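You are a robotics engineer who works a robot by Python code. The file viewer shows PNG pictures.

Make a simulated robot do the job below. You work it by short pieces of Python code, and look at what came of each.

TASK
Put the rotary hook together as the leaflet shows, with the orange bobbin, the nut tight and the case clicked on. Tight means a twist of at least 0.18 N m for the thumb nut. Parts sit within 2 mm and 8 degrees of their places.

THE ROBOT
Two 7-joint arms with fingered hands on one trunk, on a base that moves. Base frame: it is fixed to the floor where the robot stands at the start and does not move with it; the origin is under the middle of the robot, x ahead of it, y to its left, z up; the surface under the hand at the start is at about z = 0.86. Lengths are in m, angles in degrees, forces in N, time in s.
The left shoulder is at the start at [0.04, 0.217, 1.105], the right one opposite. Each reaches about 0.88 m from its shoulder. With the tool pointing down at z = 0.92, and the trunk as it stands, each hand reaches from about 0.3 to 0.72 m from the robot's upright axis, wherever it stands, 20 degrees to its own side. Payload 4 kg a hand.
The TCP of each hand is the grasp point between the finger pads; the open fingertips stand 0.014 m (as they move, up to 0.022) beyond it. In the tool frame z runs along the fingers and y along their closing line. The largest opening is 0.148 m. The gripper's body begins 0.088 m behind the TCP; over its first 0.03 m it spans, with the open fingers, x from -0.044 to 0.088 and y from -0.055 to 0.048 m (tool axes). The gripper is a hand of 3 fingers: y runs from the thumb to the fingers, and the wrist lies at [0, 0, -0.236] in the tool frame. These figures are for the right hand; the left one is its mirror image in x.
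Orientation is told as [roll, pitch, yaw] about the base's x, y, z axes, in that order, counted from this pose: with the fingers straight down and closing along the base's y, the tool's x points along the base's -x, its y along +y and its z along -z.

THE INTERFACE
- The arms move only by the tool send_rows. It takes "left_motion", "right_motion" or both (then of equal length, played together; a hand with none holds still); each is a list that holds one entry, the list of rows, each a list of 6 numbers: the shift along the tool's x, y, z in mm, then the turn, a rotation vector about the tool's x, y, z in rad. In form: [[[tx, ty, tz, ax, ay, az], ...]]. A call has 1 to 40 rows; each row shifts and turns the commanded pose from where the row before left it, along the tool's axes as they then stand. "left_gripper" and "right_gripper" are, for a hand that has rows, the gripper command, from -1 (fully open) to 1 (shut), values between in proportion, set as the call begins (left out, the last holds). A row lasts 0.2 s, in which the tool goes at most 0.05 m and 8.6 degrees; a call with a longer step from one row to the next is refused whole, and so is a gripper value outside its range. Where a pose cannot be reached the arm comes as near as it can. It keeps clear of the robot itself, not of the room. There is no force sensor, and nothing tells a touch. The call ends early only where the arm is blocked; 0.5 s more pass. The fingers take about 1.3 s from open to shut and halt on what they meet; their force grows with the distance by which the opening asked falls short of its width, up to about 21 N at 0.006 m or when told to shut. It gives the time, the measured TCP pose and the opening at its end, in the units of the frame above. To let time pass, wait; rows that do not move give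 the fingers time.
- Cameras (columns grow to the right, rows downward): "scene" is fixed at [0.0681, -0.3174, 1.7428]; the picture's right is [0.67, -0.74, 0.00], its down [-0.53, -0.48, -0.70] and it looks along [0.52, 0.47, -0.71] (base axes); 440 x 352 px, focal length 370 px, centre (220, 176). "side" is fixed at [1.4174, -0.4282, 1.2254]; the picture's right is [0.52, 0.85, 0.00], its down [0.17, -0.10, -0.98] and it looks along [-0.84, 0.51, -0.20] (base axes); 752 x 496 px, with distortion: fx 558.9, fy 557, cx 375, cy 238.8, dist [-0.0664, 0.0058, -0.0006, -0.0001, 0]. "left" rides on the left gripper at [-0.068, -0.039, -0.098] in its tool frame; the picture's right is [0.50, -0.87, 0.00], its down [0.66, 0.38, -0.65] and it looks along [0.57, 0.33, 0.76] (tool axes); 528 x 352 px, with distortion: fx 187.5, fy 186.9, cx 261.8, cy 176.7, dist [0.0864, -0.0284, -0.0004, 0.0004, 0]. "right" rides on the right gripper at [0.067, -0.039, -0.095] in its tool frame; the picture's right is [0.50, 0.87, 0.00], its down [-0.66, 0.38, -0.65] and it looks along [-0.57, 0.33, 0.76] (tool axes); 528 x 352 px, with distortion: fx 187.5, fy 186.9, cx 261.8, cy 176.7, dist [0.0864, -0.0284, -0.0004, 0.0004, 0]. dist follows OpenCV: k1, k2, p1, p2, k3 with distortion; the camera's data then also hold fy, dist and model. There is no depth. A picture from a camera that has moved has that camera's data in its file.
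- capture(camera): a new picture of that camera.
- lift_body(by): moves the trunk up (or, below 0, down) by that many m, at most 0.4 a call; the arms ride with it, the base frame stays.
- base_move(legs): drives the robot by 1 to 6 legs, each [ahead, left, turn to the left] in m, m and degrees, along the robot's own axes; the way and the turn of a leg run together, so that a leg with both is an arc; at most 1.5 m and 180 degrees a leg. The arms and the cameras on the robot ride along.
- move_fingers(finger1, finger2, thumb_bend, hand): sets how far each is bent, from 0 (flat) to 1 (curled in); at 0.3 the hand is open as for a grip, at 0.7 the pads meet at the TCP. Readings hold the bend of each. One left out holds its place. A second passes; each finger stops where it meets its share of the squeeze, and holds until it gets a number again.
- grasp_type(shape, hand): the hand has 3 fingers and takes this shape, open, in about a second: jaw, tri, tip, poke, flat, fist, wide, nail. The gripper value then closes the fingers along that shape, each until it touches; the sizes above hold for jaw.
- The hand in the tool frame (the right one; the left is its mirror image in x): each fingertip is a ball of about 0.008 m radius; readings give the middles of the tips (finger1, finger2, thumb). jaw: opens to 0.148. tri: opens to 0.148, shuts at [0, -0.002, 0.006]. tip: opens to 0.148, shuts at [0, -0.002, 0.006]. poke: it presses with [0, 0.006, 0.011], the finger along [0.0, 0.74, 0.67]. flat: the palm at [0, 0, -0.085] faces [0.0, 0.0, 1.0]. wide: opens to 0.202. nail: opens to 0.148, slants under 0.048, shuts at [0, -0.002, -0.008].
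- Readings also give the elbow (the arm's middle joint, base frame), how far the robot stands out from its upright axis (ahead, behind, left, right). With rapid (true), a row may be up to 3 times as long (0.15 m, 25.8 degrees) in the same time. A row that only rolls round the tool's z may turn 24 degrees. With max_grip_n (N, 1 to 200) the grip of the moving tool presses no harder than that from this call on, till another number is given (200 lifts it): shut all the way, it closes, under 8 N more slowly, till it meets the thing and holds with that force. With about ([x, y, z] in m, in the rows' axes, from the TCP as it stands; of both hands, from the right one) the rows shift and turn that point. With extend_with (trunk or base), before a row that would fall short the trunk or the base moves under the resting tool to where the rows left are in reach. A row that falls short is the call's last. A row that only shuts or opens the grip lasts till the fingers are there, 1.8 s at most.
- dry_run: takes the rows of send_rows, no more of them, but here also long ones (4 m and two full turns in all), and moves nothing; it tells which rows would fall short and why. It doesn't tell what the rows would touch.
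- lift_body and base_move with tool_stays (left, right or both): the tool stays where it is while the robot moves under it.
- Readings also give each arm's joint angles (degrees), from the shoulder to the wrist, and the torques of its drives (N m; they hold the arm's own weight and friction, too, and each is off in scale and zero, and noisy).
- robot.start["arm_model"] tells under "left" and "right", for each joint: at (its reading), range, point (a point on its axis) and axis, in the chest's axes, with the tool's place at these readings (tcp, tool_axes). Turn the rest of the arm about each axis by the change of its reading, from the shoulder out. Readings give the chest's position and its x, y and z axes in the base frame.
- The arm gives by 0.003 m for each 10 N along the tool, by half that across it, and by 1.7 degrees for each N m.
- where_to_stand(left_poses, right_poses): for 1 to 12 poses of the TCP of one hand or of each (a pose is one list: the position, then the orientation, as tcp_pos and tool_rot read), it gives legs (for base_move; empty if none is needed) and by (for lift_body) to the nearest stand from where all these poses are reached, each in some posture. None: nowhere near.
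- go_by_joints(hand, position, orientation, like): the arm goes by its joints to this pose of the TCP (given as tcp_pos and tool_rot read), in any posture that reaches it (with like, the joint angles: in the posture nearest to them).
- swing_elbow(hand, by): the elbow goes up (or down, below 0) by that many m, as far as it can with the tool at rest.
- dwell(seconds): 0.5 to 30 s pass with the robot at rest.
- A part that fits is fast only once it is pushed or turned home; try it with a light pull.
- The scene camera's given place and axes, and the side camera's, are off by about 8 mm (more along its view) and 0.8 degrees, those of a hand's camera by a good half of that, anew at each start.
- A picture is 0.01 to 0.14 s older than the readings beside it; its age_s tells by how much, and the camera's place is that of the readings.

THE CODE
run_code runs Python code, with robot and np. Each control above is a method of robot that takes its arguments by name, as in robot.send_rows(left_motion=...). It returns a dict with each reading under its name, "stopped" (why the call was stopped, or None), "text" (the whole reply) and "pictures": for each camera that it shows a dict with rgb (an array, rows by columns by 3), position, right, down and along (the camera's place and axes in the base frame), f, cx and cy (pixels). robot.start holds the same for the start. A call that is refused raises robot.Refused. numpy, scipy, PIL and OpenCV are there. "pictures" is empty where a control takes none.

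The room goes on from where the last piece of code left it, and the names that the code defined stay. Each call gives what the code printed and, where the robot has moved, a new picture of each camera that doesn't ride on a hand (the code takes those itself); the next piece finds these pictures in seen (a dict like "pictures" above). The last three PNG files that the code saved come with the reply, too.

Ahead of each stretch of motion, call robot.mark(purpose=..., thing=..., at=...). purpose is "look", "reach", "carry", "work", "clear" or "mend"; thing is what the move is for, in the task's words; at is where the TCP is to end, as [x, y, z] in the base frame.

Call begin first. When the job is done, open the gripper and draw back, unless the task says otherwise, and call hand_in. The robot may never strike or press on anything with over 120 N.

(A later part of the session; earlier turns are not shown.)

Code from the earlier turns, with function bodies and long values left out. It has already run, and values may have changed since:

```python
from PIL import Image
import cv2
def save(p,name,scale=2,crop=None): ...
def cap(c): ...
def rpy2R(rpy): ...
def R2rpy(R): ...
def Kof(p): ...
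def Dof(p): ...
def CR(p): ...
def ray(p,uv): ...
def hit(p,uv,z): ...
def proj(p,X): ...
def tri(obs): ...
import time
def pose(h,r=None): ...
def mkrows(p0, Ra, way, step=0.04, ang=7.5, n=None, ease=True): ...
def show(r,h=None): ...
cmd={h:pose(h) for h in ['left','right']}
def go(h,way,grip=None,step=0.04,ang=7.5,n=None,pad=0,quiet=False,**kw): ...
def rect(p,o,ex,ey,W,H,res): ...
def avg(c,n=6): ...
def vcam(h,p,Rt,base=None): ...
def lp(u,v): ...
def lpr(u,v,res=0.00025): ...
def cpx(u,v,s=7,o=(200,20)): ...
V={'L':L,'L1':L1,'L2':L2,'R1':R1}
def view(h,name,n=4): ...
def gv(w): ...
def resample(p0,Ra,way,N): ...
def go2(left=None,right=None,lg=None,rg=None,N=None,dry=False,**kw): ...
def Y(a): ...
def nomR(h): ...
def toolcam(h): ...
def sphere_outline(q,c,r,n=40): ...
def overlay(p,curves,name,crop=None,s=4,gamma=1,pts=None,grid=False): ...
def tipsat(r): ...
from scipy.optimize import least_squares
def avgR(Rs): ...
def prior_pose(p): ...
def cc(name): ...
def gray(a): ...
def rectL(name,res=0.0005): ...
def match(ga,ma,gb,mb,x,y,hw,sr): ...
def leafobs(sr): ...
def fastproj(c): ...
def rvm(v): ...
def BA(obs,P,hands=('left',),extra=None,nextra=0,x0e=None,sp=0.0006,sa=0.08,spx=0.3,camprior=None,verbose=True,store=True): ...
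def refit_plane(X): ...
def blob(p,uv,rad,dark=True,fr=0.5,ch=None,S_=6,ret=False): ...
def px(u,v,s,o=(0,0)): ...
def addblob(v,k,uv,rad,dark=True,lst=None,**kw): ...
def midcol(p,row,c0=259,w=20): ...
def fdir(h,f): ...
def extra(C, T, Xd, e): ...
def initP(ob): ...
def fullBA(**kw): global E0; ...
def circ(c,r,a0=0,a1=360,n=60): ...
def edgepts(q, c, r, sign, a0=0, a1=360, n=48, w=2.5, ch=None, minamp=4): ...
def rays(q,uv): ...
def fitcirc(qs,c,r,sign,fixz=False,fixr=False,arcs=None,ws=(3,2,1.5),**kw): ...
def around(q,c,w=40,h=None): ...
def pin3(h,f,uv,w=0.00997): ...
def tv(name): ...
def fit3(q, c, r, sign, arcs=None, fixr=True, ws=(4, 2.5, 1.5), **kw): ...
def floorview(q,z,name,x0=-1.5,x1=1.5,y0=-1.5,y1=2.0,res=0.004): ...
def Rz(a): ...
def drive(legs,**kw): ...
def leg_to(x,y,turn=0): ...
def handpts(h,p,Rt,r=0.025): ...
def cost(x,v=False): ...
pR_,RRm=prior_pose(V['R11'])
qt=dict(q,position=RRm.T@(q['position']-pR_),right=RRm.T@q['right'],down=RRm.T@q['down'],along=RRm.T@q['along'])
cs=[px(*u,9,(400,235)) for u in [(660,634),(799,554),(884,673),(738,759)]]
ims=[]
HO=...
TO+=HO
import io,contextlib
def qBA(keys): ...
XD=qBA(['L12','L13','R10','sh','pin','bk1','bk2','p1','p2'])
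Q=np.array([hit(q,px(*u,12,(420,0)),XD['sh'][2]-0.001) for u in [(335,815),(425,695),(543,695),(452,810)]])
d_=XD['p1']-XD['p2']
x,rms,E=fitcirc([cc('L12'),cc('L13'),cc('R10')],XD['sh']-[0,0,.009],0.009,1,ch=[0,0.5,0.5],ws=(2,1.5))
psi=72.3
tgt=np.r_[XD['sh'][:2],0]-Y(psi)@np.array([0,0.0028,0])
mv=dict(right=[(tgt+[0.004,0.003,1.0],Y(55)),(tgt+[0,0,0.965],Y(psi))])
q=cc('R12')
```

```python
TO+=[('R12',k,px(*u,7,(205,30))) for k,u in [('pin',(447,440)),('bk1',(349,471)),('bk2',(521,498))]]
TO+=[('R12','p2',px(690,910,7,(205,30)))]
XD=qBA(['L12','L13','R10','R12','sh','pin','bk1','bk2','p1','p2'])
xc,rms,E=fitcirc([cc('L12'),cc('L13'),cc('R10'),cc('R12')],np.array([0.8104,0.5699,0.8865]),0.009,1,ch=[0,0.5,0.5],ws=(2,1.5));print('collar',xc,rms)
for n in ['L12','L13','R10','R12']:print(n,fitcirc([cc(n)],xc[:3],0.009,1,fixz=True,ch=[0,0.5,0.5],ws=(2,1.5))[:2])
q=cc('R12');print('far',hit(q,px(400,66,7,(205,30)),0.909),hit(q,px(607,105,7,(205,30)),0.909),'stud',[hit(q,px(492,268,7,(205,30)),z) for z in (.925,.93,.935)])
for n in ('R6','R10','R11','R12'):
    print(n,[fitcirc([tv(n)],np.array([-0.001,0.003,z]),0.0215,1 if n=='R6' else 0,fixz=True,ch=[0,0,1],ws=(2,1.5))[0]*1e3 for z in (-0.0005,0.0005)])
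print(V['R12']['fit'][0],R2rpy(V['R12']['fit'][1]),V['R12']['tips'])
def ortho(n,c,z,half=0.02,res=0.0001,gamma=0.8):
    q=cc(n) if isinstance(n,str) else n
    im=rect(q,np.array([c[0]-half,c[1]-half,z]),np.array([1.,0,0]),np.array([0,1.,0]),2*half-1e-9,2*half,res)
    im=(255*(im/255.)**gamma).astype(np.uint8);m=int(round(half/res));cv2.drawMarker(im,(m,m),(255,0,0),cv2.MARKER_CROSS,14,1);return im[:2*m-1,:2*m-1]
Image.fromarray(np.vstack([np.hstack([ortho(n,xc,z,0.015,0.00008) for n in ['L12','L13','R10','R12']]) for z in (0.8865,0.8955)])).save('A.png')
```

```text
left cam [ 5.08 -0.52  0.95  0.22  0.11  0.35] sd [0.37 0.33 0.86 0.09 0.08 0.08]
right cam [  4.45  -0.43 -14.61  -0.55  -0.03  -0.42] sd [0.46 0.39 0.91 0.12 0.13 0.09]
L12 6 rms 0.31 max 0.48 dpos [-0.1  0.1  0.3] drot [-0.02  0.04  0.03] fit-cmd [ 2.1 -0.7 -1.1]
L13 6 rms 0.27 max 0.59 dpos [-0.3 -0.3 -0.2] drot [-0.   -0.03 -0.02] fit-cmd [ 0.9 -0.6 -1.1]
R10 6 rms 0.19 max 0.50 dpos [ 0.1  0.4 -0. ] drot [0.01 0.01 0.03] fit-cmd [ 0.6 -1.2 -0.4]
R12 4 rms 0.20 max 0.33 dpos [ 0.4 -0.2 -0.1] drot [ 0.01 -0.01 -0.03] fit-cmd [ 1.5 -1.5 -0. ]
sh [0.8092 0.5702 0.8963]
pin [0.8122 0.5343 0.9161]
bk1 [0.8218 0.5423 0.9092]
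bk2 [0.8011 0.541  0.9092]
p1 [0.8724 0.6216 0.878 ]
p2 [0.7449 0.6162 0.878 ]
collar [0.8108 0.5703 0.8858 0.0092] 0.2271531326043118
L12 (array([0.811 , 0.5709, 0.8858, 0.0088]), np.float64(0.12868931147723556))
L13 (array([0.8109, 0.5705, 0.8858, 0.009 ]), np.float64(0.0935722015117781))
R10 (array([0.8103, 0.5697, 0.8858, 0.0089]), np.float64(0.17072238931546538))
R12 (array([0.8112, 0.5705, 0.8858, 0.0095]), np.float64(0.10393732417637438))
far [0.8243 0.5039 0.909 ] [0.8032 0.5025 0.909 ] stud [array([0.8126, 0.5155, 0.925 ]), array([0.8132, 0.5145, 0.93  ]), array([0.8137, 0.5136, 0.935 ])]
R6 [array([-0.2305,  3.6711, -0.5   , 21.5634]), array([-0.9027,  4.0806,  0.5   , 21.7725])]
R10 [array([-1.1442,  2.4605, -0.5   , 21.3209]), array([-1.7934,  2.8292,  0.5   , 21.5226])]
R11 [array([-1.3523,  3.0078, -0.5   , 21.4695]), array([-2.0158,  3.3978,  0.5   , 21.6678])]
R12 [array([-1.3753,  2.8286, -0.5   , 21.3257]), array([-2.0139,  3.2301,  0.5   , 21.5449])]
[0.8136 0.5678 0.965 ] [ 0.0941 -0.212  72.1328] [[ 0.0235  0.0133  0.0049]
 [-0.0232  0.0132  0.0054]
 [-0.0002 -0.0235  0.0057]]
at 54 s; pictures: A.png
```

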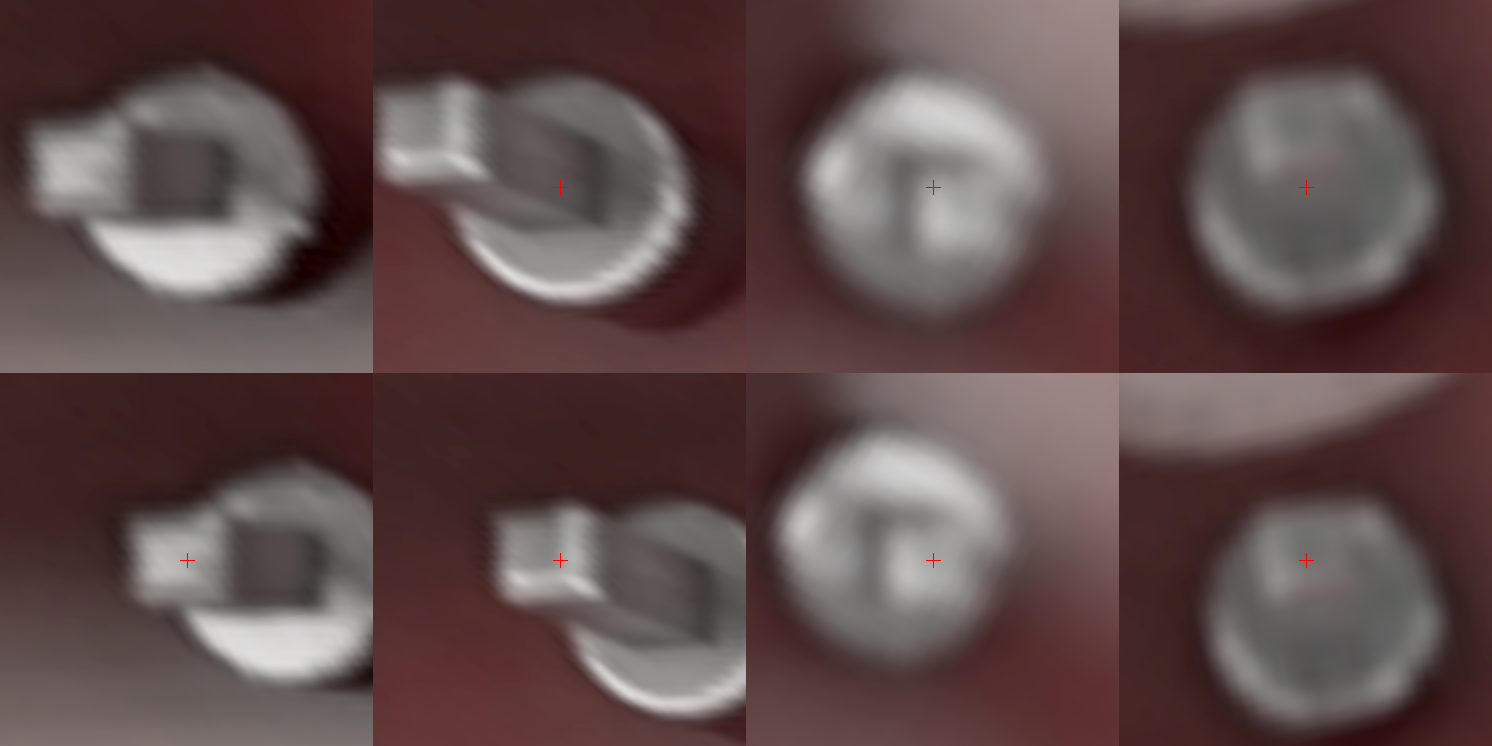

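```python
SHAFT=np.array([0.8109,0.5704]);PINZ=0.916
def pin_in(n,guess=None):
    q=cc(n);u=proj(q,np.r_[XD['pin'][:2] if guess is None else guess,PINZ])[0];c=blob(V[n],u,9,False,ch=[0,.5,.5]);return hit(q,c,PINZ)[:2],c
p12,_=pin_in('R12');PIN2SH=SHAFT-p12;print(p12,PIN2SH)
def nudge(h,d,dyaw=0,**kw):
    return go(h,[(cmd[h][0]+np.array(d,float),Rz(dyaw)@cmd[h][1])],**kw)
r=nudge('right',[-0.00055,0.0015,-0.0435],0.4,step=0.015)
def hookerr(n):
    view('right',n);pp,RR=prior_pose(V[n]);pn,c=pin_in(n)
    xh=fitcirc([tv(n)],np.array([-0.001,0.003,-0.0005]),0.0215,0,fixz=True,ch=[0,0,1],ws=(2,1.5))[0]
    hk=pp+RR@(xh[:3]+[0.00095,-0.00043,0])
    print('tcp',pp,'hook in tool',xh*1e3,'err mm',(hk[:2]-pn-PIN2SH)*1e3,'by readings',(hk[:2]-SHAFT)*1e3,'tips',V[n]['tips'].ravel()*1e3)
    return overlay(V[n],[c,proj(tv(n),circ(xh[:3],xh[3]))],None,(195,40,325,210),5,0.8)
Image.fromarray(hookerr('R13')).save('R.png');view('left','L15');overlay(V['L15'],[],'L.png',(390,0,528,140),6,0.8)
```

```text
[0.8122 0.5343] [-0.0013  0.0361]
right [0.813, 0.5686, 0.9222] [0.1, -0.1, 72.6] w 0.0361 j [101.1, 10.9, -97.7, 84.8, -111.0, 103.2, -11.3] el [0.5312, 0.588, 1.1767]
t 54.7 stopped None base [0.6292, 1.0514, -69.2] chest [0.6317, 1.0444, 1.1099]
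R13 cam in tool [ 0.0677 -0.0385 -0.0952] tcp-cmd [ 0.0014 -0.0022  0.0007]
tcp [0.8126 0.5684 0.9223] hook in tool [-1.4162  3.1399 -0.5    21.3709] err mm [-0.4403 -0.0639] by readings [-0.7388 -0.7668] tips [ 24.7  13.6   5.7 -24.1  13.5   5.1  -0.2 -23.5   5.7]
L15 cam in tool [-0.0674 -0.0397 -0.0968] tcp-cmd [ 0.002  -0.0019  0.0004]
at 55 s; pictures: scene, side, R.png, L.png
```

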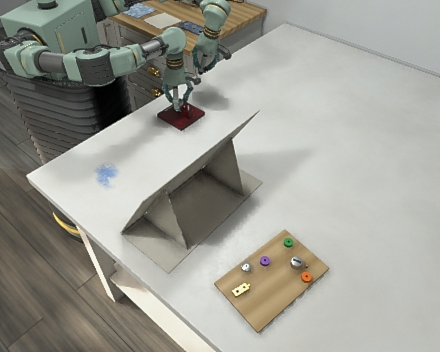

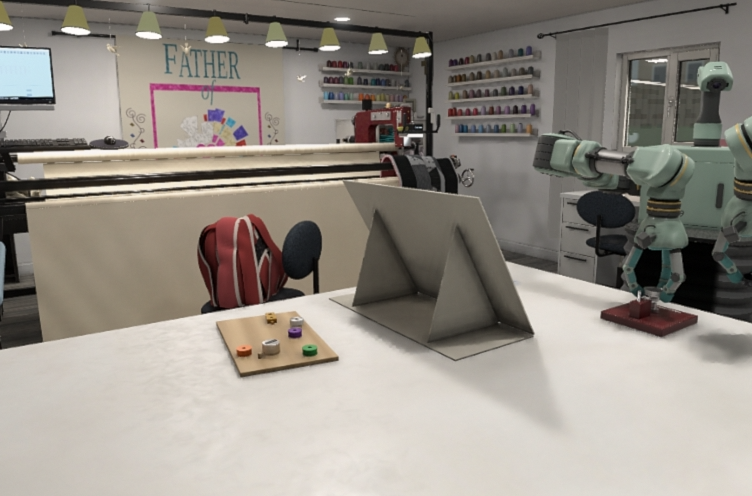

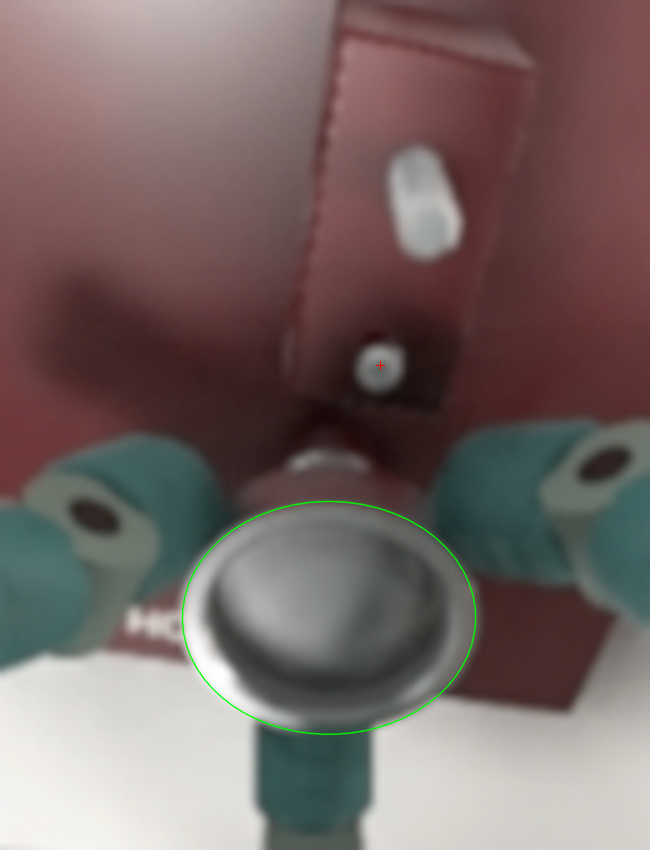

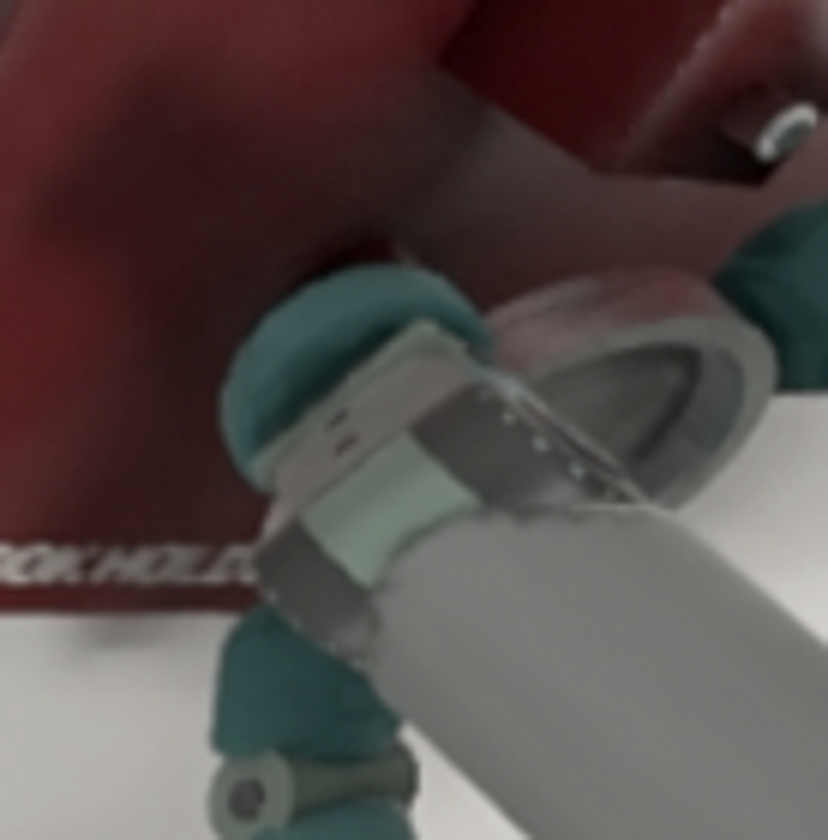

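```python
def shiftcam(n,obs_):
    # translate a view so that known points land on their pixels (weak prior)
    q=cc(n);o0=np.array(q['position'])
    def f(d):
        qq=dict(q,position=o0+d*1e-3);return np.r_[np.concatenate([(proj(qq,X)[0]-uv)/0.25 for X,uv in obs_]),d/0.7]
    d=least_squares(f,np.zeros(3)).x;print(n,'shift',d.round(2));return dict(q,position=o0+d*1e-3)
V['L15']['fit']=V['L13']['fit'];qL=cc('L15')
qR=shiftcam('R13',[(np.r_[p12,PINZ],pin_in('R13')[1])])
oL=overlay(qL,[proj(qL,XD['pin']),proj(qL,XD['bk1'])]+[proj(qL,circ([SHAFT[0],SHAFT[1],0.9228],0.0214))],'L.png',(440,0,528,100),10,0.8)
pts=np.array([px(*u,6,(390,0)) for u in [(520,372),(580,338),(660,315),(720,318),(762,340),(779,380),(765,420),(730,462),(690,498)]])
ER=edgepts(qR,np.array([0.8105,0.5703,0.9228]),0.0214,0,0,355,60,2,ch=[0,0,1])
def f(y):
    out=[]
    for q,E,w in [(qL,pts,1),(qR,ER,.5)]:
        d=rays(q,E);o=q['position'];Pp=o+d*((y[2]-o[2])/d[:,2])[:,None];out.append((np.linalg.norm(Pp[:,:2]-y[:2],axis=1)-y[3])*1e3*w)
    return np.concatenate(out)
s=least_squares(f,[0.8105,0.5703,0.9228,0.0214],loss='soft_l1',f_scale=0.2,x_scale=1e-3);print(s.x,(s.x[:2]-SHAFT)*1e3,s.fun[:9].round(2))
```

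```text
R13 shift [0.31 0.6  0.19]
[0.8106 0.5702 0.9243 0.0211] [-0.3217 -0.1849] [-0.25  0.43  0.06 -0.59 -0.54  0.31  0.54 -0.02 -0.6 ]
at 55 s; pictures: L.png
```

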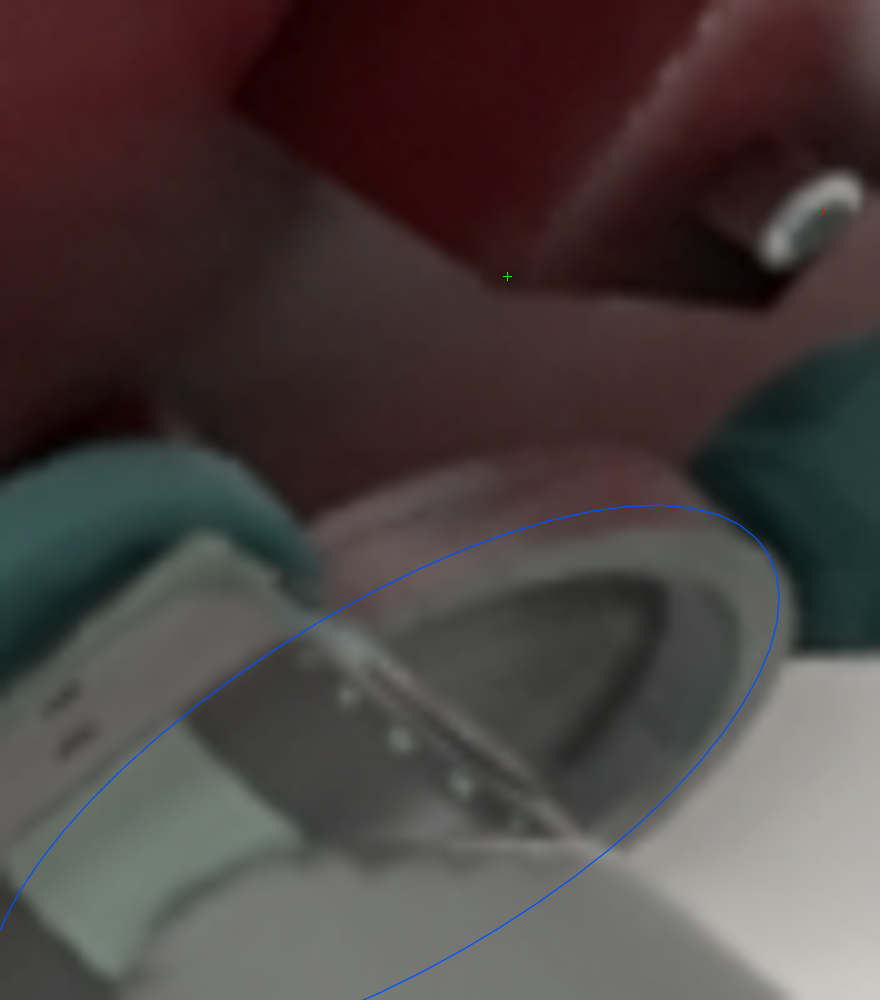

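```python
r=nudge('right',[0.0003,0.0002,-0.010],step=0.0025)
print(r['right_joint torques'])
def rimz(n):
    view('left',n);V[n]['fit']=V['L13']['fit'];q=cc(n)
    return overlay(q,[proj(q,circ([SHAFT[0],SHAFT[1],z],0.021)) for z in (0.9085,0.9143)],None,(420,0,528,120),7,0.8)
a_=hookerr('R14');b_=rimz('L16');Image.fromarray(a_).save('R.png');Image.fromarray(b_).save('L.png')
```

```text
right [0.8129, 0.5702, 0.9103] [0.1, -0.1, 72.6] w 0.037 j [100.0, 11.0, -98.0, 85.3, -111.6, 102.2, -10.5] el [0.531, 0.5852, 1.1681]
t 56.1 stopped None base [0.6292, 1.0514, -69.2] chest [0.6325, 1.0448, 1.1095]
[17.59, 1.24, 5.04, -1.4, -0.16, 0.35, 0.02]
R14 cam in tool [ 0.0684 -0.0392 -0.0969] tcp-cmd [ 0.001  -0.0008 -0.0012]
tcp [0.8128 0.5695 0.9112] hook in tool [-1.8729  3.7297 -0.5    21.5408] err mm [-0.8688  1.697 ] by readings [-0.9859  0.9563] tips [ 24.7  13.6   5.7 -24.1  13.5   5.1  -0.2 -23.5   5.7]
L16 cam in tool [-0.0674 -0.0397 -0.0968] tcp-cmd [ 0.0021 -0.0018  0.0002]
at 56 s; pictures: scene, side, R.png, L.png
```

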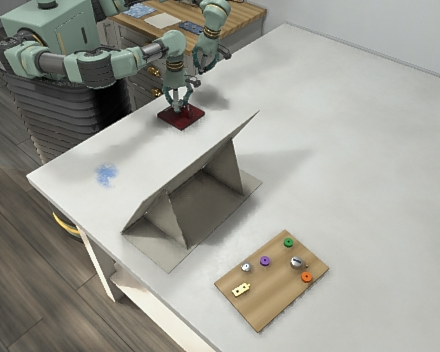

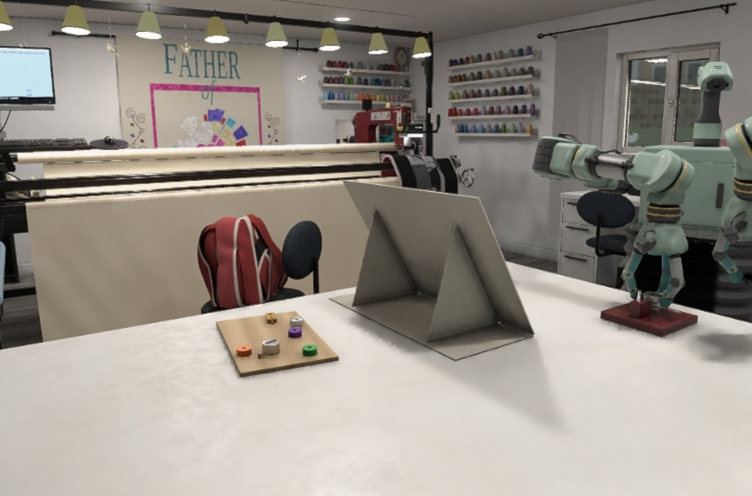

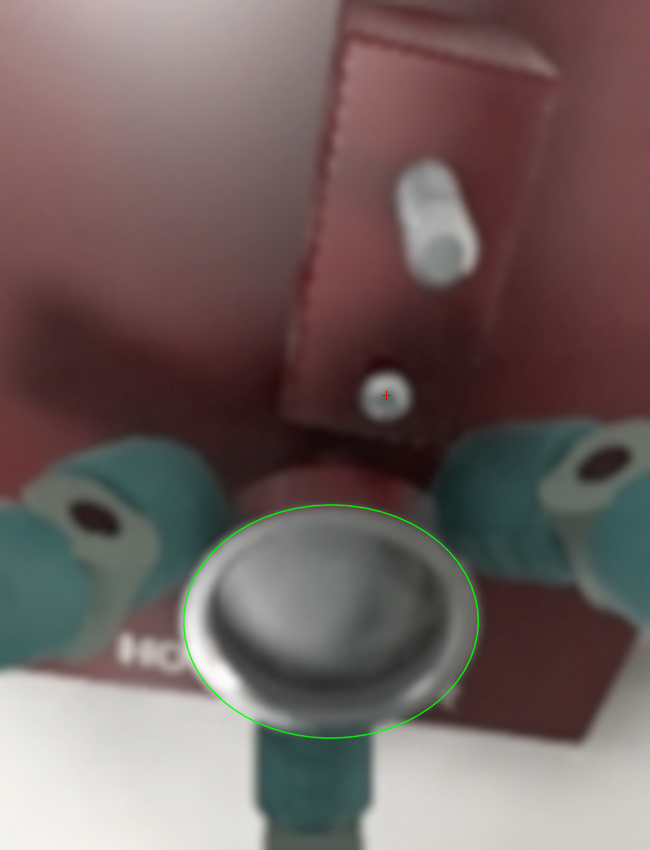

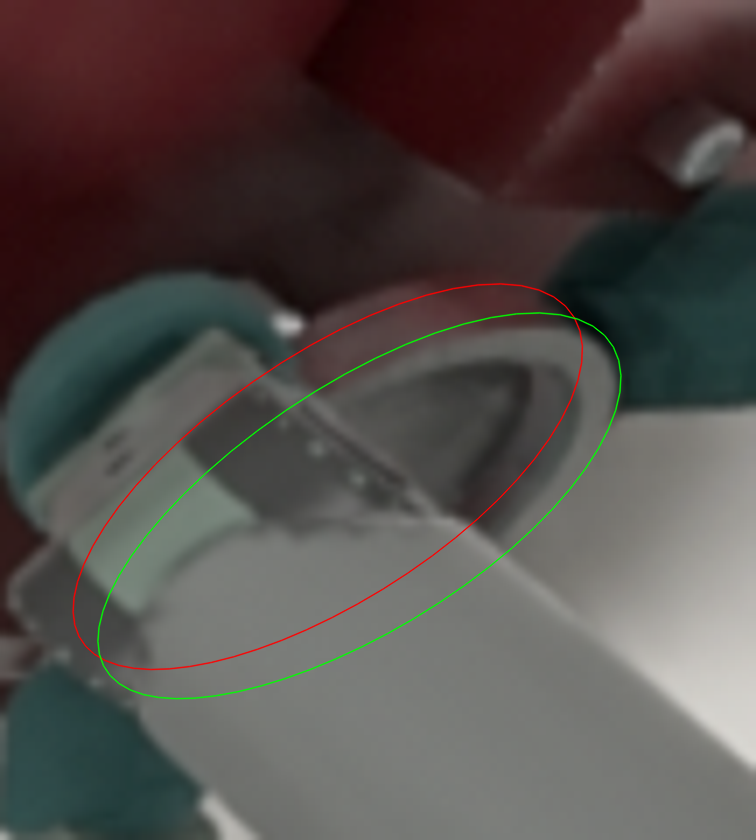

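```python
robot.mark(purpose='work',thing='hook',at=[0.812,0.569,0.905])
r=nudge('right',[0.0002,-0.0005,-0.0065],step=0.002)
print(r['right_joint torques'])
a_=hookerr('R15');b_=rimz('L17');Image.fromarray(a_).save('R.png');Image.fromarray(b_).save('L.png')
save(avg('side'),'D.png',8,(590,250,720,345))
```

```text
right [0.8131, 0.5698, 0.9052] [0.1, -0.2, 72.6] w 0.0369 j [99.5, 10.8, -98.2, 85.1, -111.8, 101.8, -10.3] el [0.5328, 0.585, 1.1681]
t 57.1 stopped None base [0.6292, 1.0514, -69.2] chest [0.6324, 1.0449, 1.1095]
[17.95, 0.95, 4.59, -2.26, -0.28, 0.15, 0.02]
R15 cam in tool [ 0.0669 -0.039  -0.0958] tcp-cmd [ 0.001  -0.0007  0.0002]
tcp [0.8132 0.5698 0.9056] hook in tool [-1.9083  3.9934 -0.5    21.5937] err mm [-1.0172  1.3746] by readings [-0.8305  1.3817] tips [ 24.7  13.6   5.7 -24.1  13.5   5.1  -0.3 -23.5   6.4]
L17 cam in tool [-0.0673 -0.0397 -0.0969] tcp-cmd [ 0.002  -0.0016  0.    ]
at 57 s; pictures: scene, side, R.png, L.png, D.png
```

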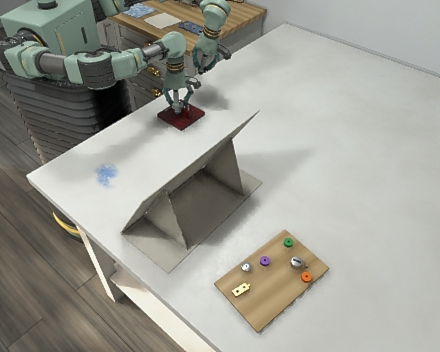

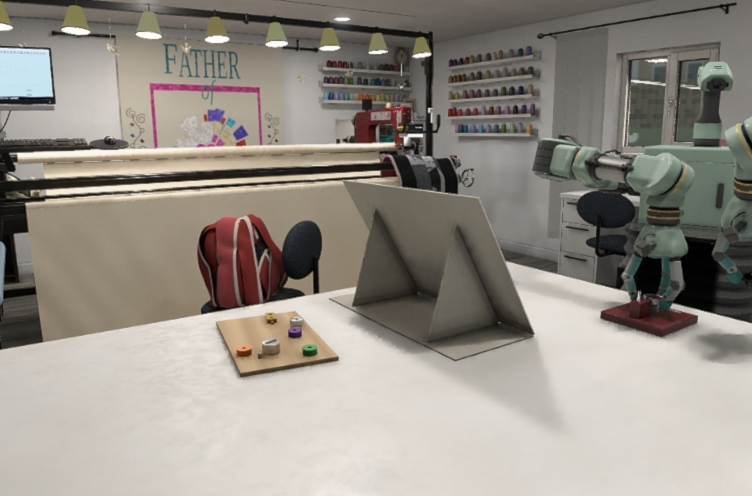

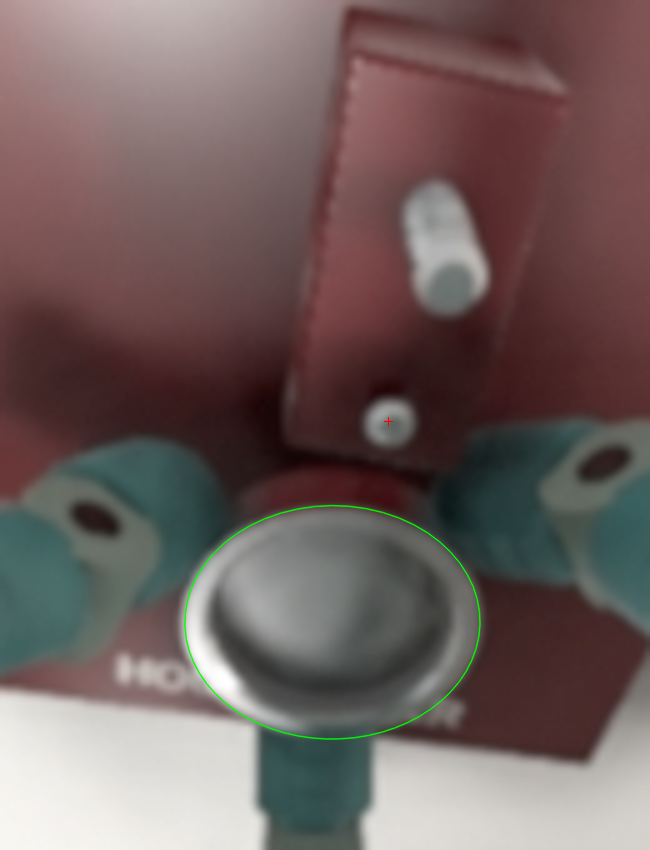

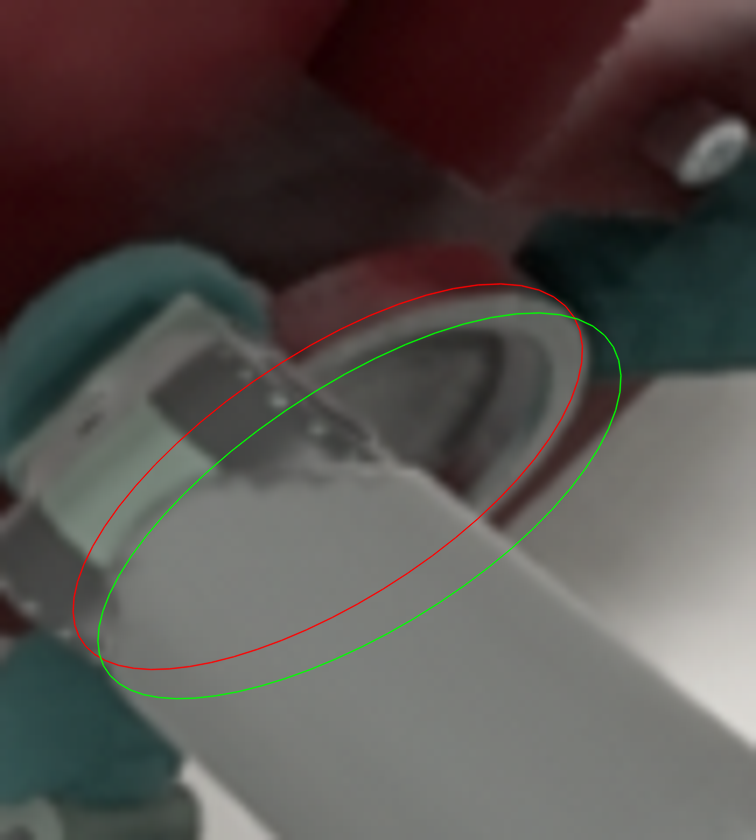

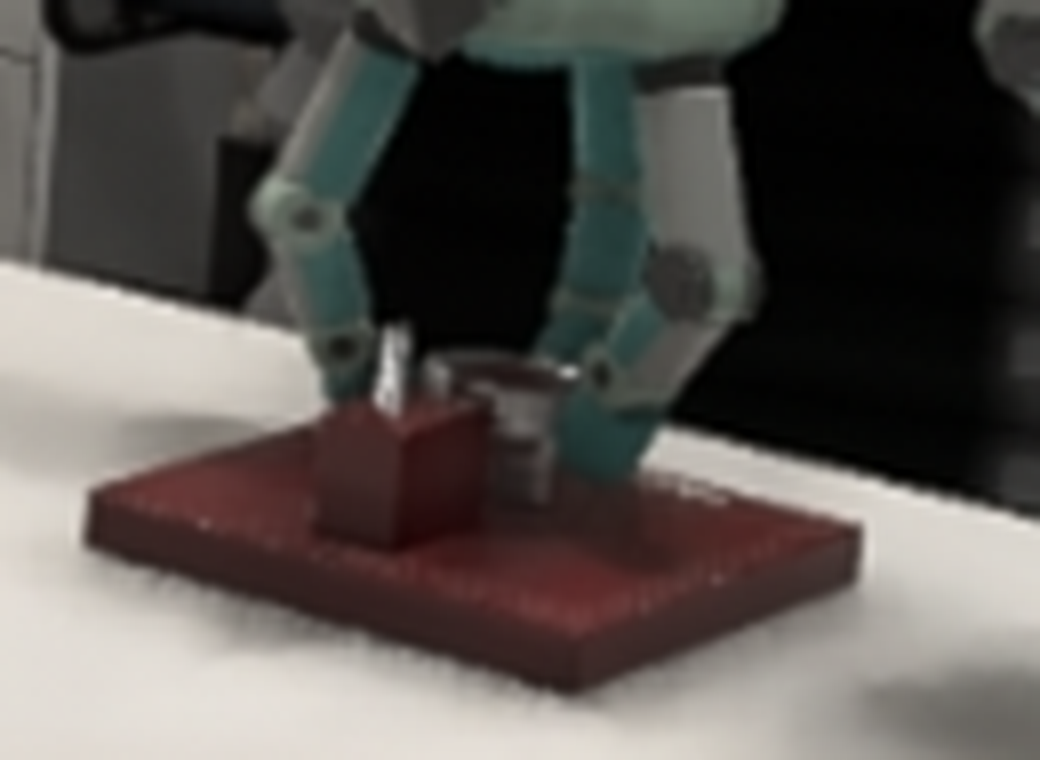

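```python
r=nudge('right',[0,0,-0.003],step=0.001,max_grip_n=18,grip=1)
print(r['right_joint torques'])
a_=hookerr('R16');b_=rimz('L18');Image.fromarray(a_).save('R.png');Image.fromarray(b_).save('L.png')
```

```text
right [0.8132, 0.5695, 0.9049] [0.1, -0.2, 72.6] w 0.0367 j [99.3, 10.9, -98.3, 85.0, -111.9, 101.6, -10.4] el [0.5318, 0.5855, 1.1644]
t 58.4 stopped None base [0.6292, 1.0514, -69.2] chest [0.6321, 1.0452, 1.1084]
[15.96, 1.11, 3.41, -1.4, -0.29, 0.1, 0.0]
R16 cam in tool [ 0.0673 -0.0395 -0.0956] tcp-cmd [ 0.0011 -0.001   0.0029]
tcp [0.8133 0.5693 0.9052] hook in tool [-2.3583  4.3361 -0.5    22.0955] err mm [-0.7972  1.1472] by readings [-0.9485  1.3789] tips [ 24.2  12.6   5.8 -21.3  13.7   4.6   0.1 -22.9   4.9]
L18 cam in tool [-0.0673 -0.0397 -0.0969] tcp-cmd [ 0.002  -0.0014  0.0001]
at 58 s; pictures: scene, side, R.png, L.png
```

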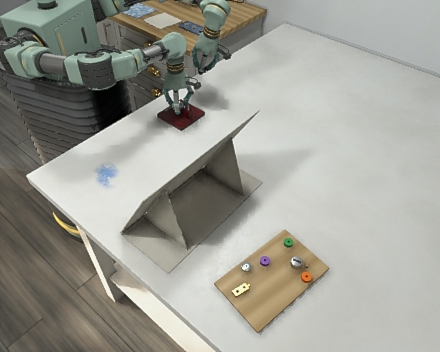

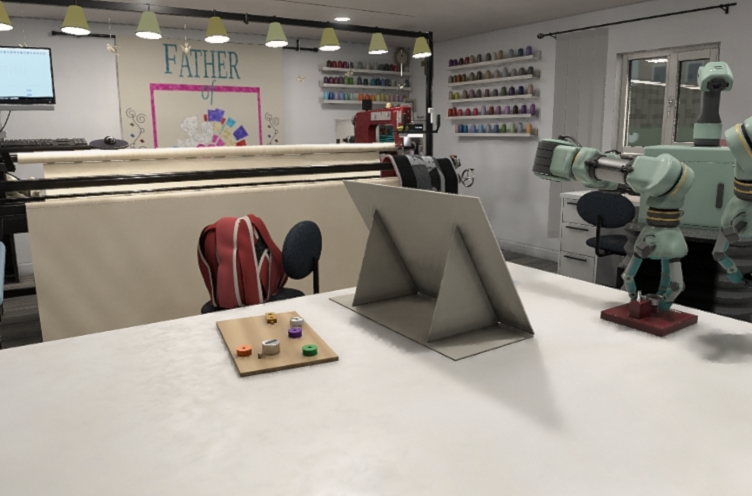

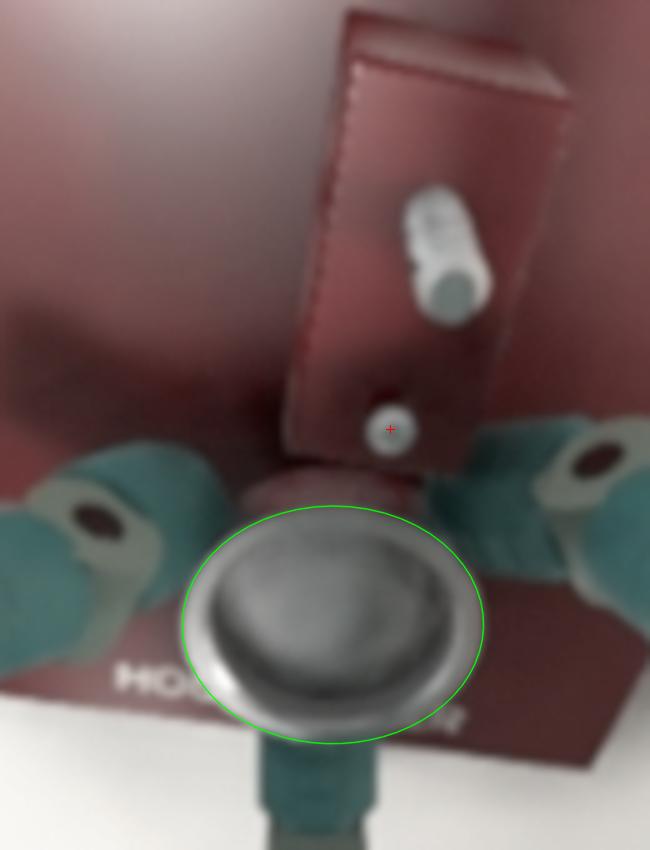

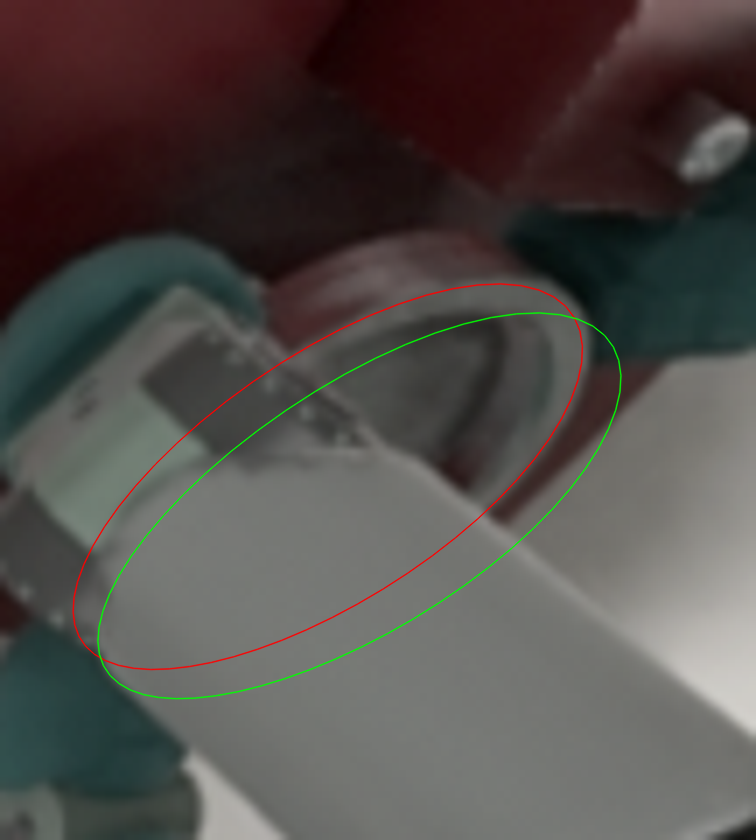

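```python
r=nudge('right',[0,0,0.006],step=0.002)
print(r['right_joint torques'])
a_=hookerr('R17');b_=rimz('L19');Image.fromarray(a_).save('R.png');Image.fromarray(b_).save('L.png')
```

```text
right [0.8128, 0.5692, 0.9077] [0.1, -0.2, 72.6] w 0.0364 j [99.7, 10.8, -98.2, 85.0, -111.7, 101.9, -10.4] el [0.5346, 0.5833, 1.1661]
t 59.6 stopped None base [0.6292, 1.0514, -69.2] chest [0.633, 1.0437, 1.109]
[18.76, 0.5, 5.15, -1.39, -0.13, 0.23, -0.04]
R17 cam in tool [ 0.0669 -0.0388 -0.0961] tcp-cmd [ 0.0007 -0.0013 -0.0003]
tcp [0.8127 0.5692 0.9082] hook in tool [-2.2595  3.8051 -0.5    21.8197] err mm [-0.4444  1.4844] by readings [-1.0286  1.0948] tips [ 23.3  13.4   5.4 -22.5  12.3   5.   -0.4 -23.7   6. ]
L19 cam in tool [-0.0674 -0.0397 -0.0968] tcp-cmd [ 0.0019 -0.0016  0.0002]
at 60 s; pictures: scene, side, R.png, L.png
```

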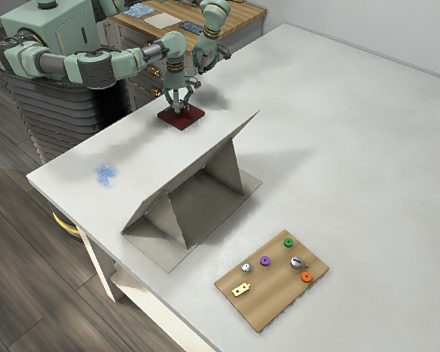

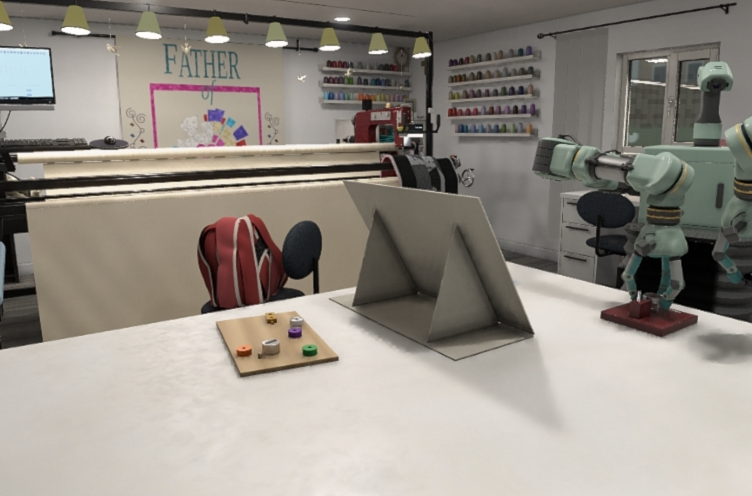

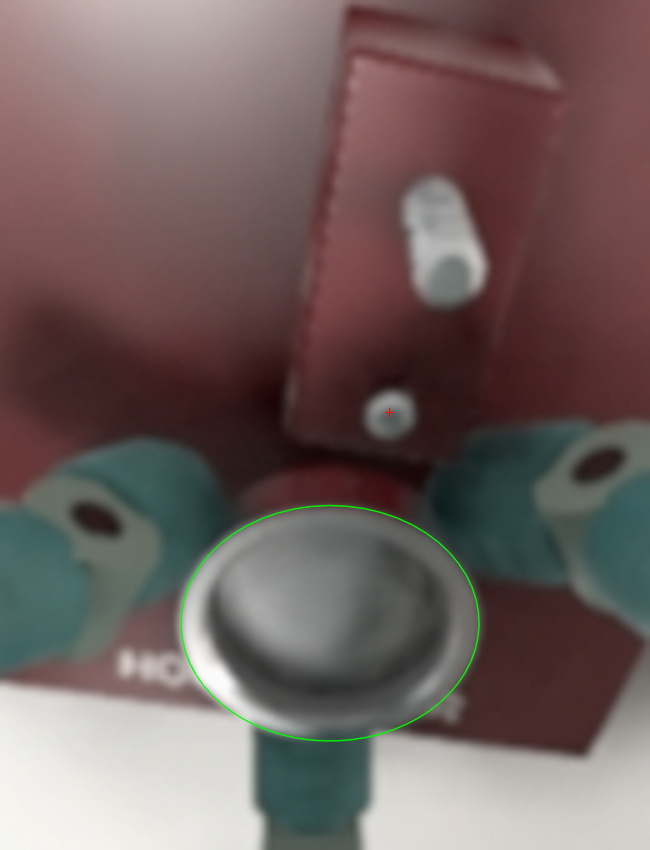

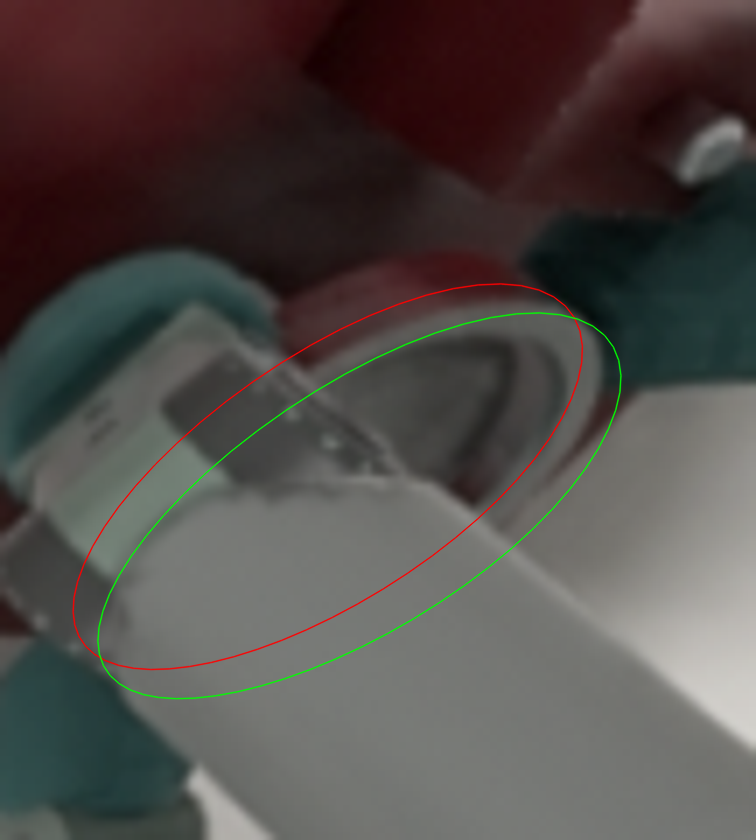

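```python
r=nudge('right',[0,-0.0004,-0.0095],step=0.002,max_grip_n=200,grip=1)
print(r['right_joint torques'])
a_=hookerr('R18');b_=rimz('L20');Image.fromarray(a_).save('R.png')
Image.fromarray(np.hstack([overlay(cc(n),[proj(cc(n),circ([SHAFT[0],SHAFT[1],0.9085],0.0215))],None,(440,10,528,90),8,0.8) for n in ('L18','L20')])).save('L.png')
```

```text
right [0.812, 0.5685, 0.8998] [0.2, -0.3, 72.6] w 0.028 j [97.9, 11.0, -97.2, 85.0, -113.6, 102.6, -10.6] el [0.5331, 0.5833, 1.1596]
t 61.2 stopped None base [0.6292, 1.0514, -69.2] chest [0.6311, 1.0456, 1.1102]
[17.36, 1.33, 4.95, -1.57, -0.69, -0.51, 0.04]
R18 cam in tool [ 0.0665 -0.0386 -0.0959] tcp-cmd [-0.0001 -0.0016  0.0013]
tcp [0.812  0.5687 0.9001] hook in tool [-0.6278  3.8995 -0.5    21.6681] err mm [-2.1099 -0.0028] by readings [-2.309  -0.9855] tips [ 8.2  4.4 -2.2 -8.4  4.2 -3.1  0.1 -5.9 -2.1]
L20 cam in tool [-0.0657 -0.0389 -0.0976] tcp-cmd [ 0.0017 -0.0017 -0.0001]
at 61 s; pictures: scene, side, R.png, L.png
```

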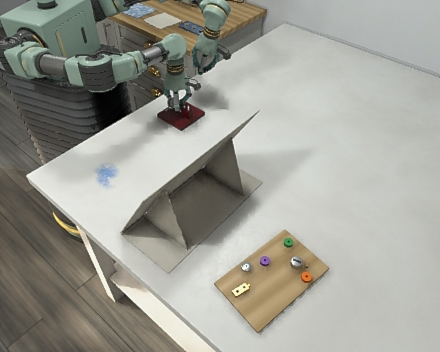

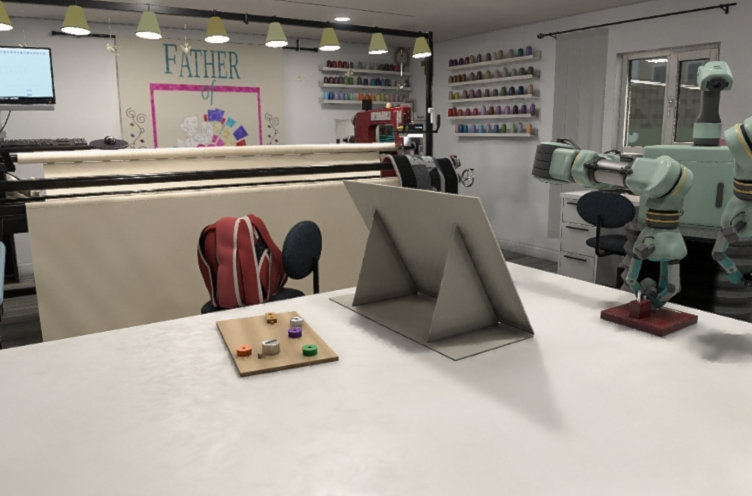

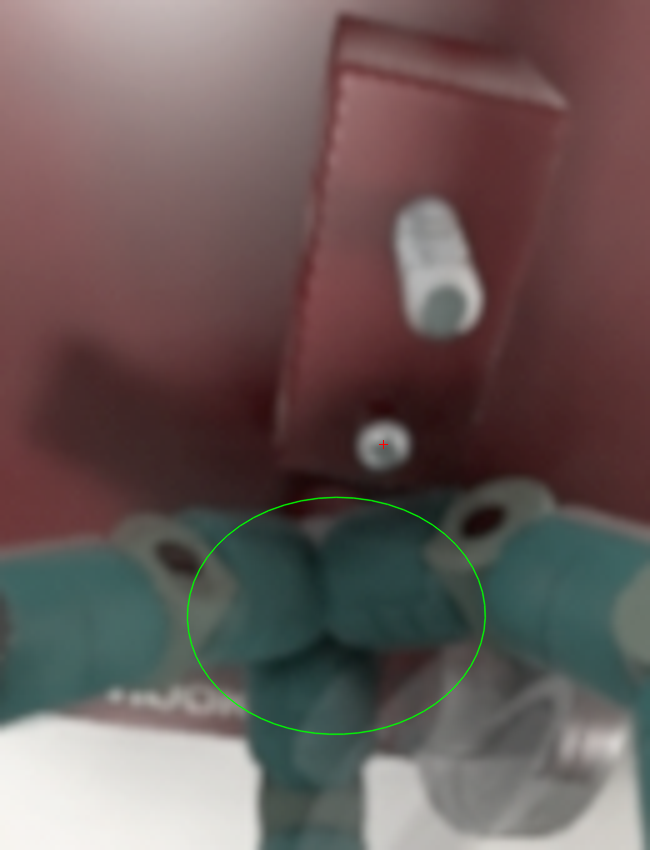

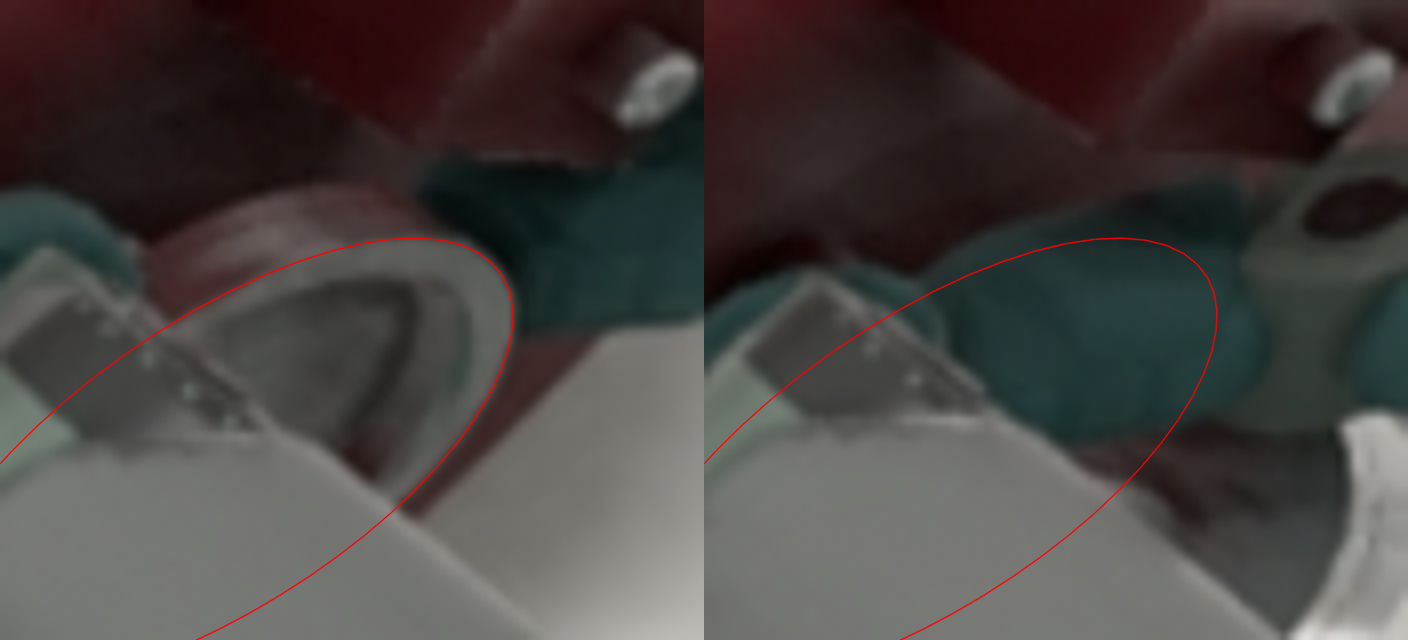

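```python
time.sleep(2)
view('right','R19');view('left','L21');save(V['R19'],'R.png',3);save(V['L21'],'L.png',3);save(avg('side'),'D.png',8,(590,230,752,350))
```

```text
R19 cam in tool [ 0.0667 -0.039  -0.0973] tcp-cmd [-0.0001 -0.0016  0.0013]
L21 cam in tool [-0.0657 -0.0389 -0.0976] tcp-cmd [ 0.0017 -0.0017 -0.0001]
at 61 s; pictures: R.png, L.png, D.png
```

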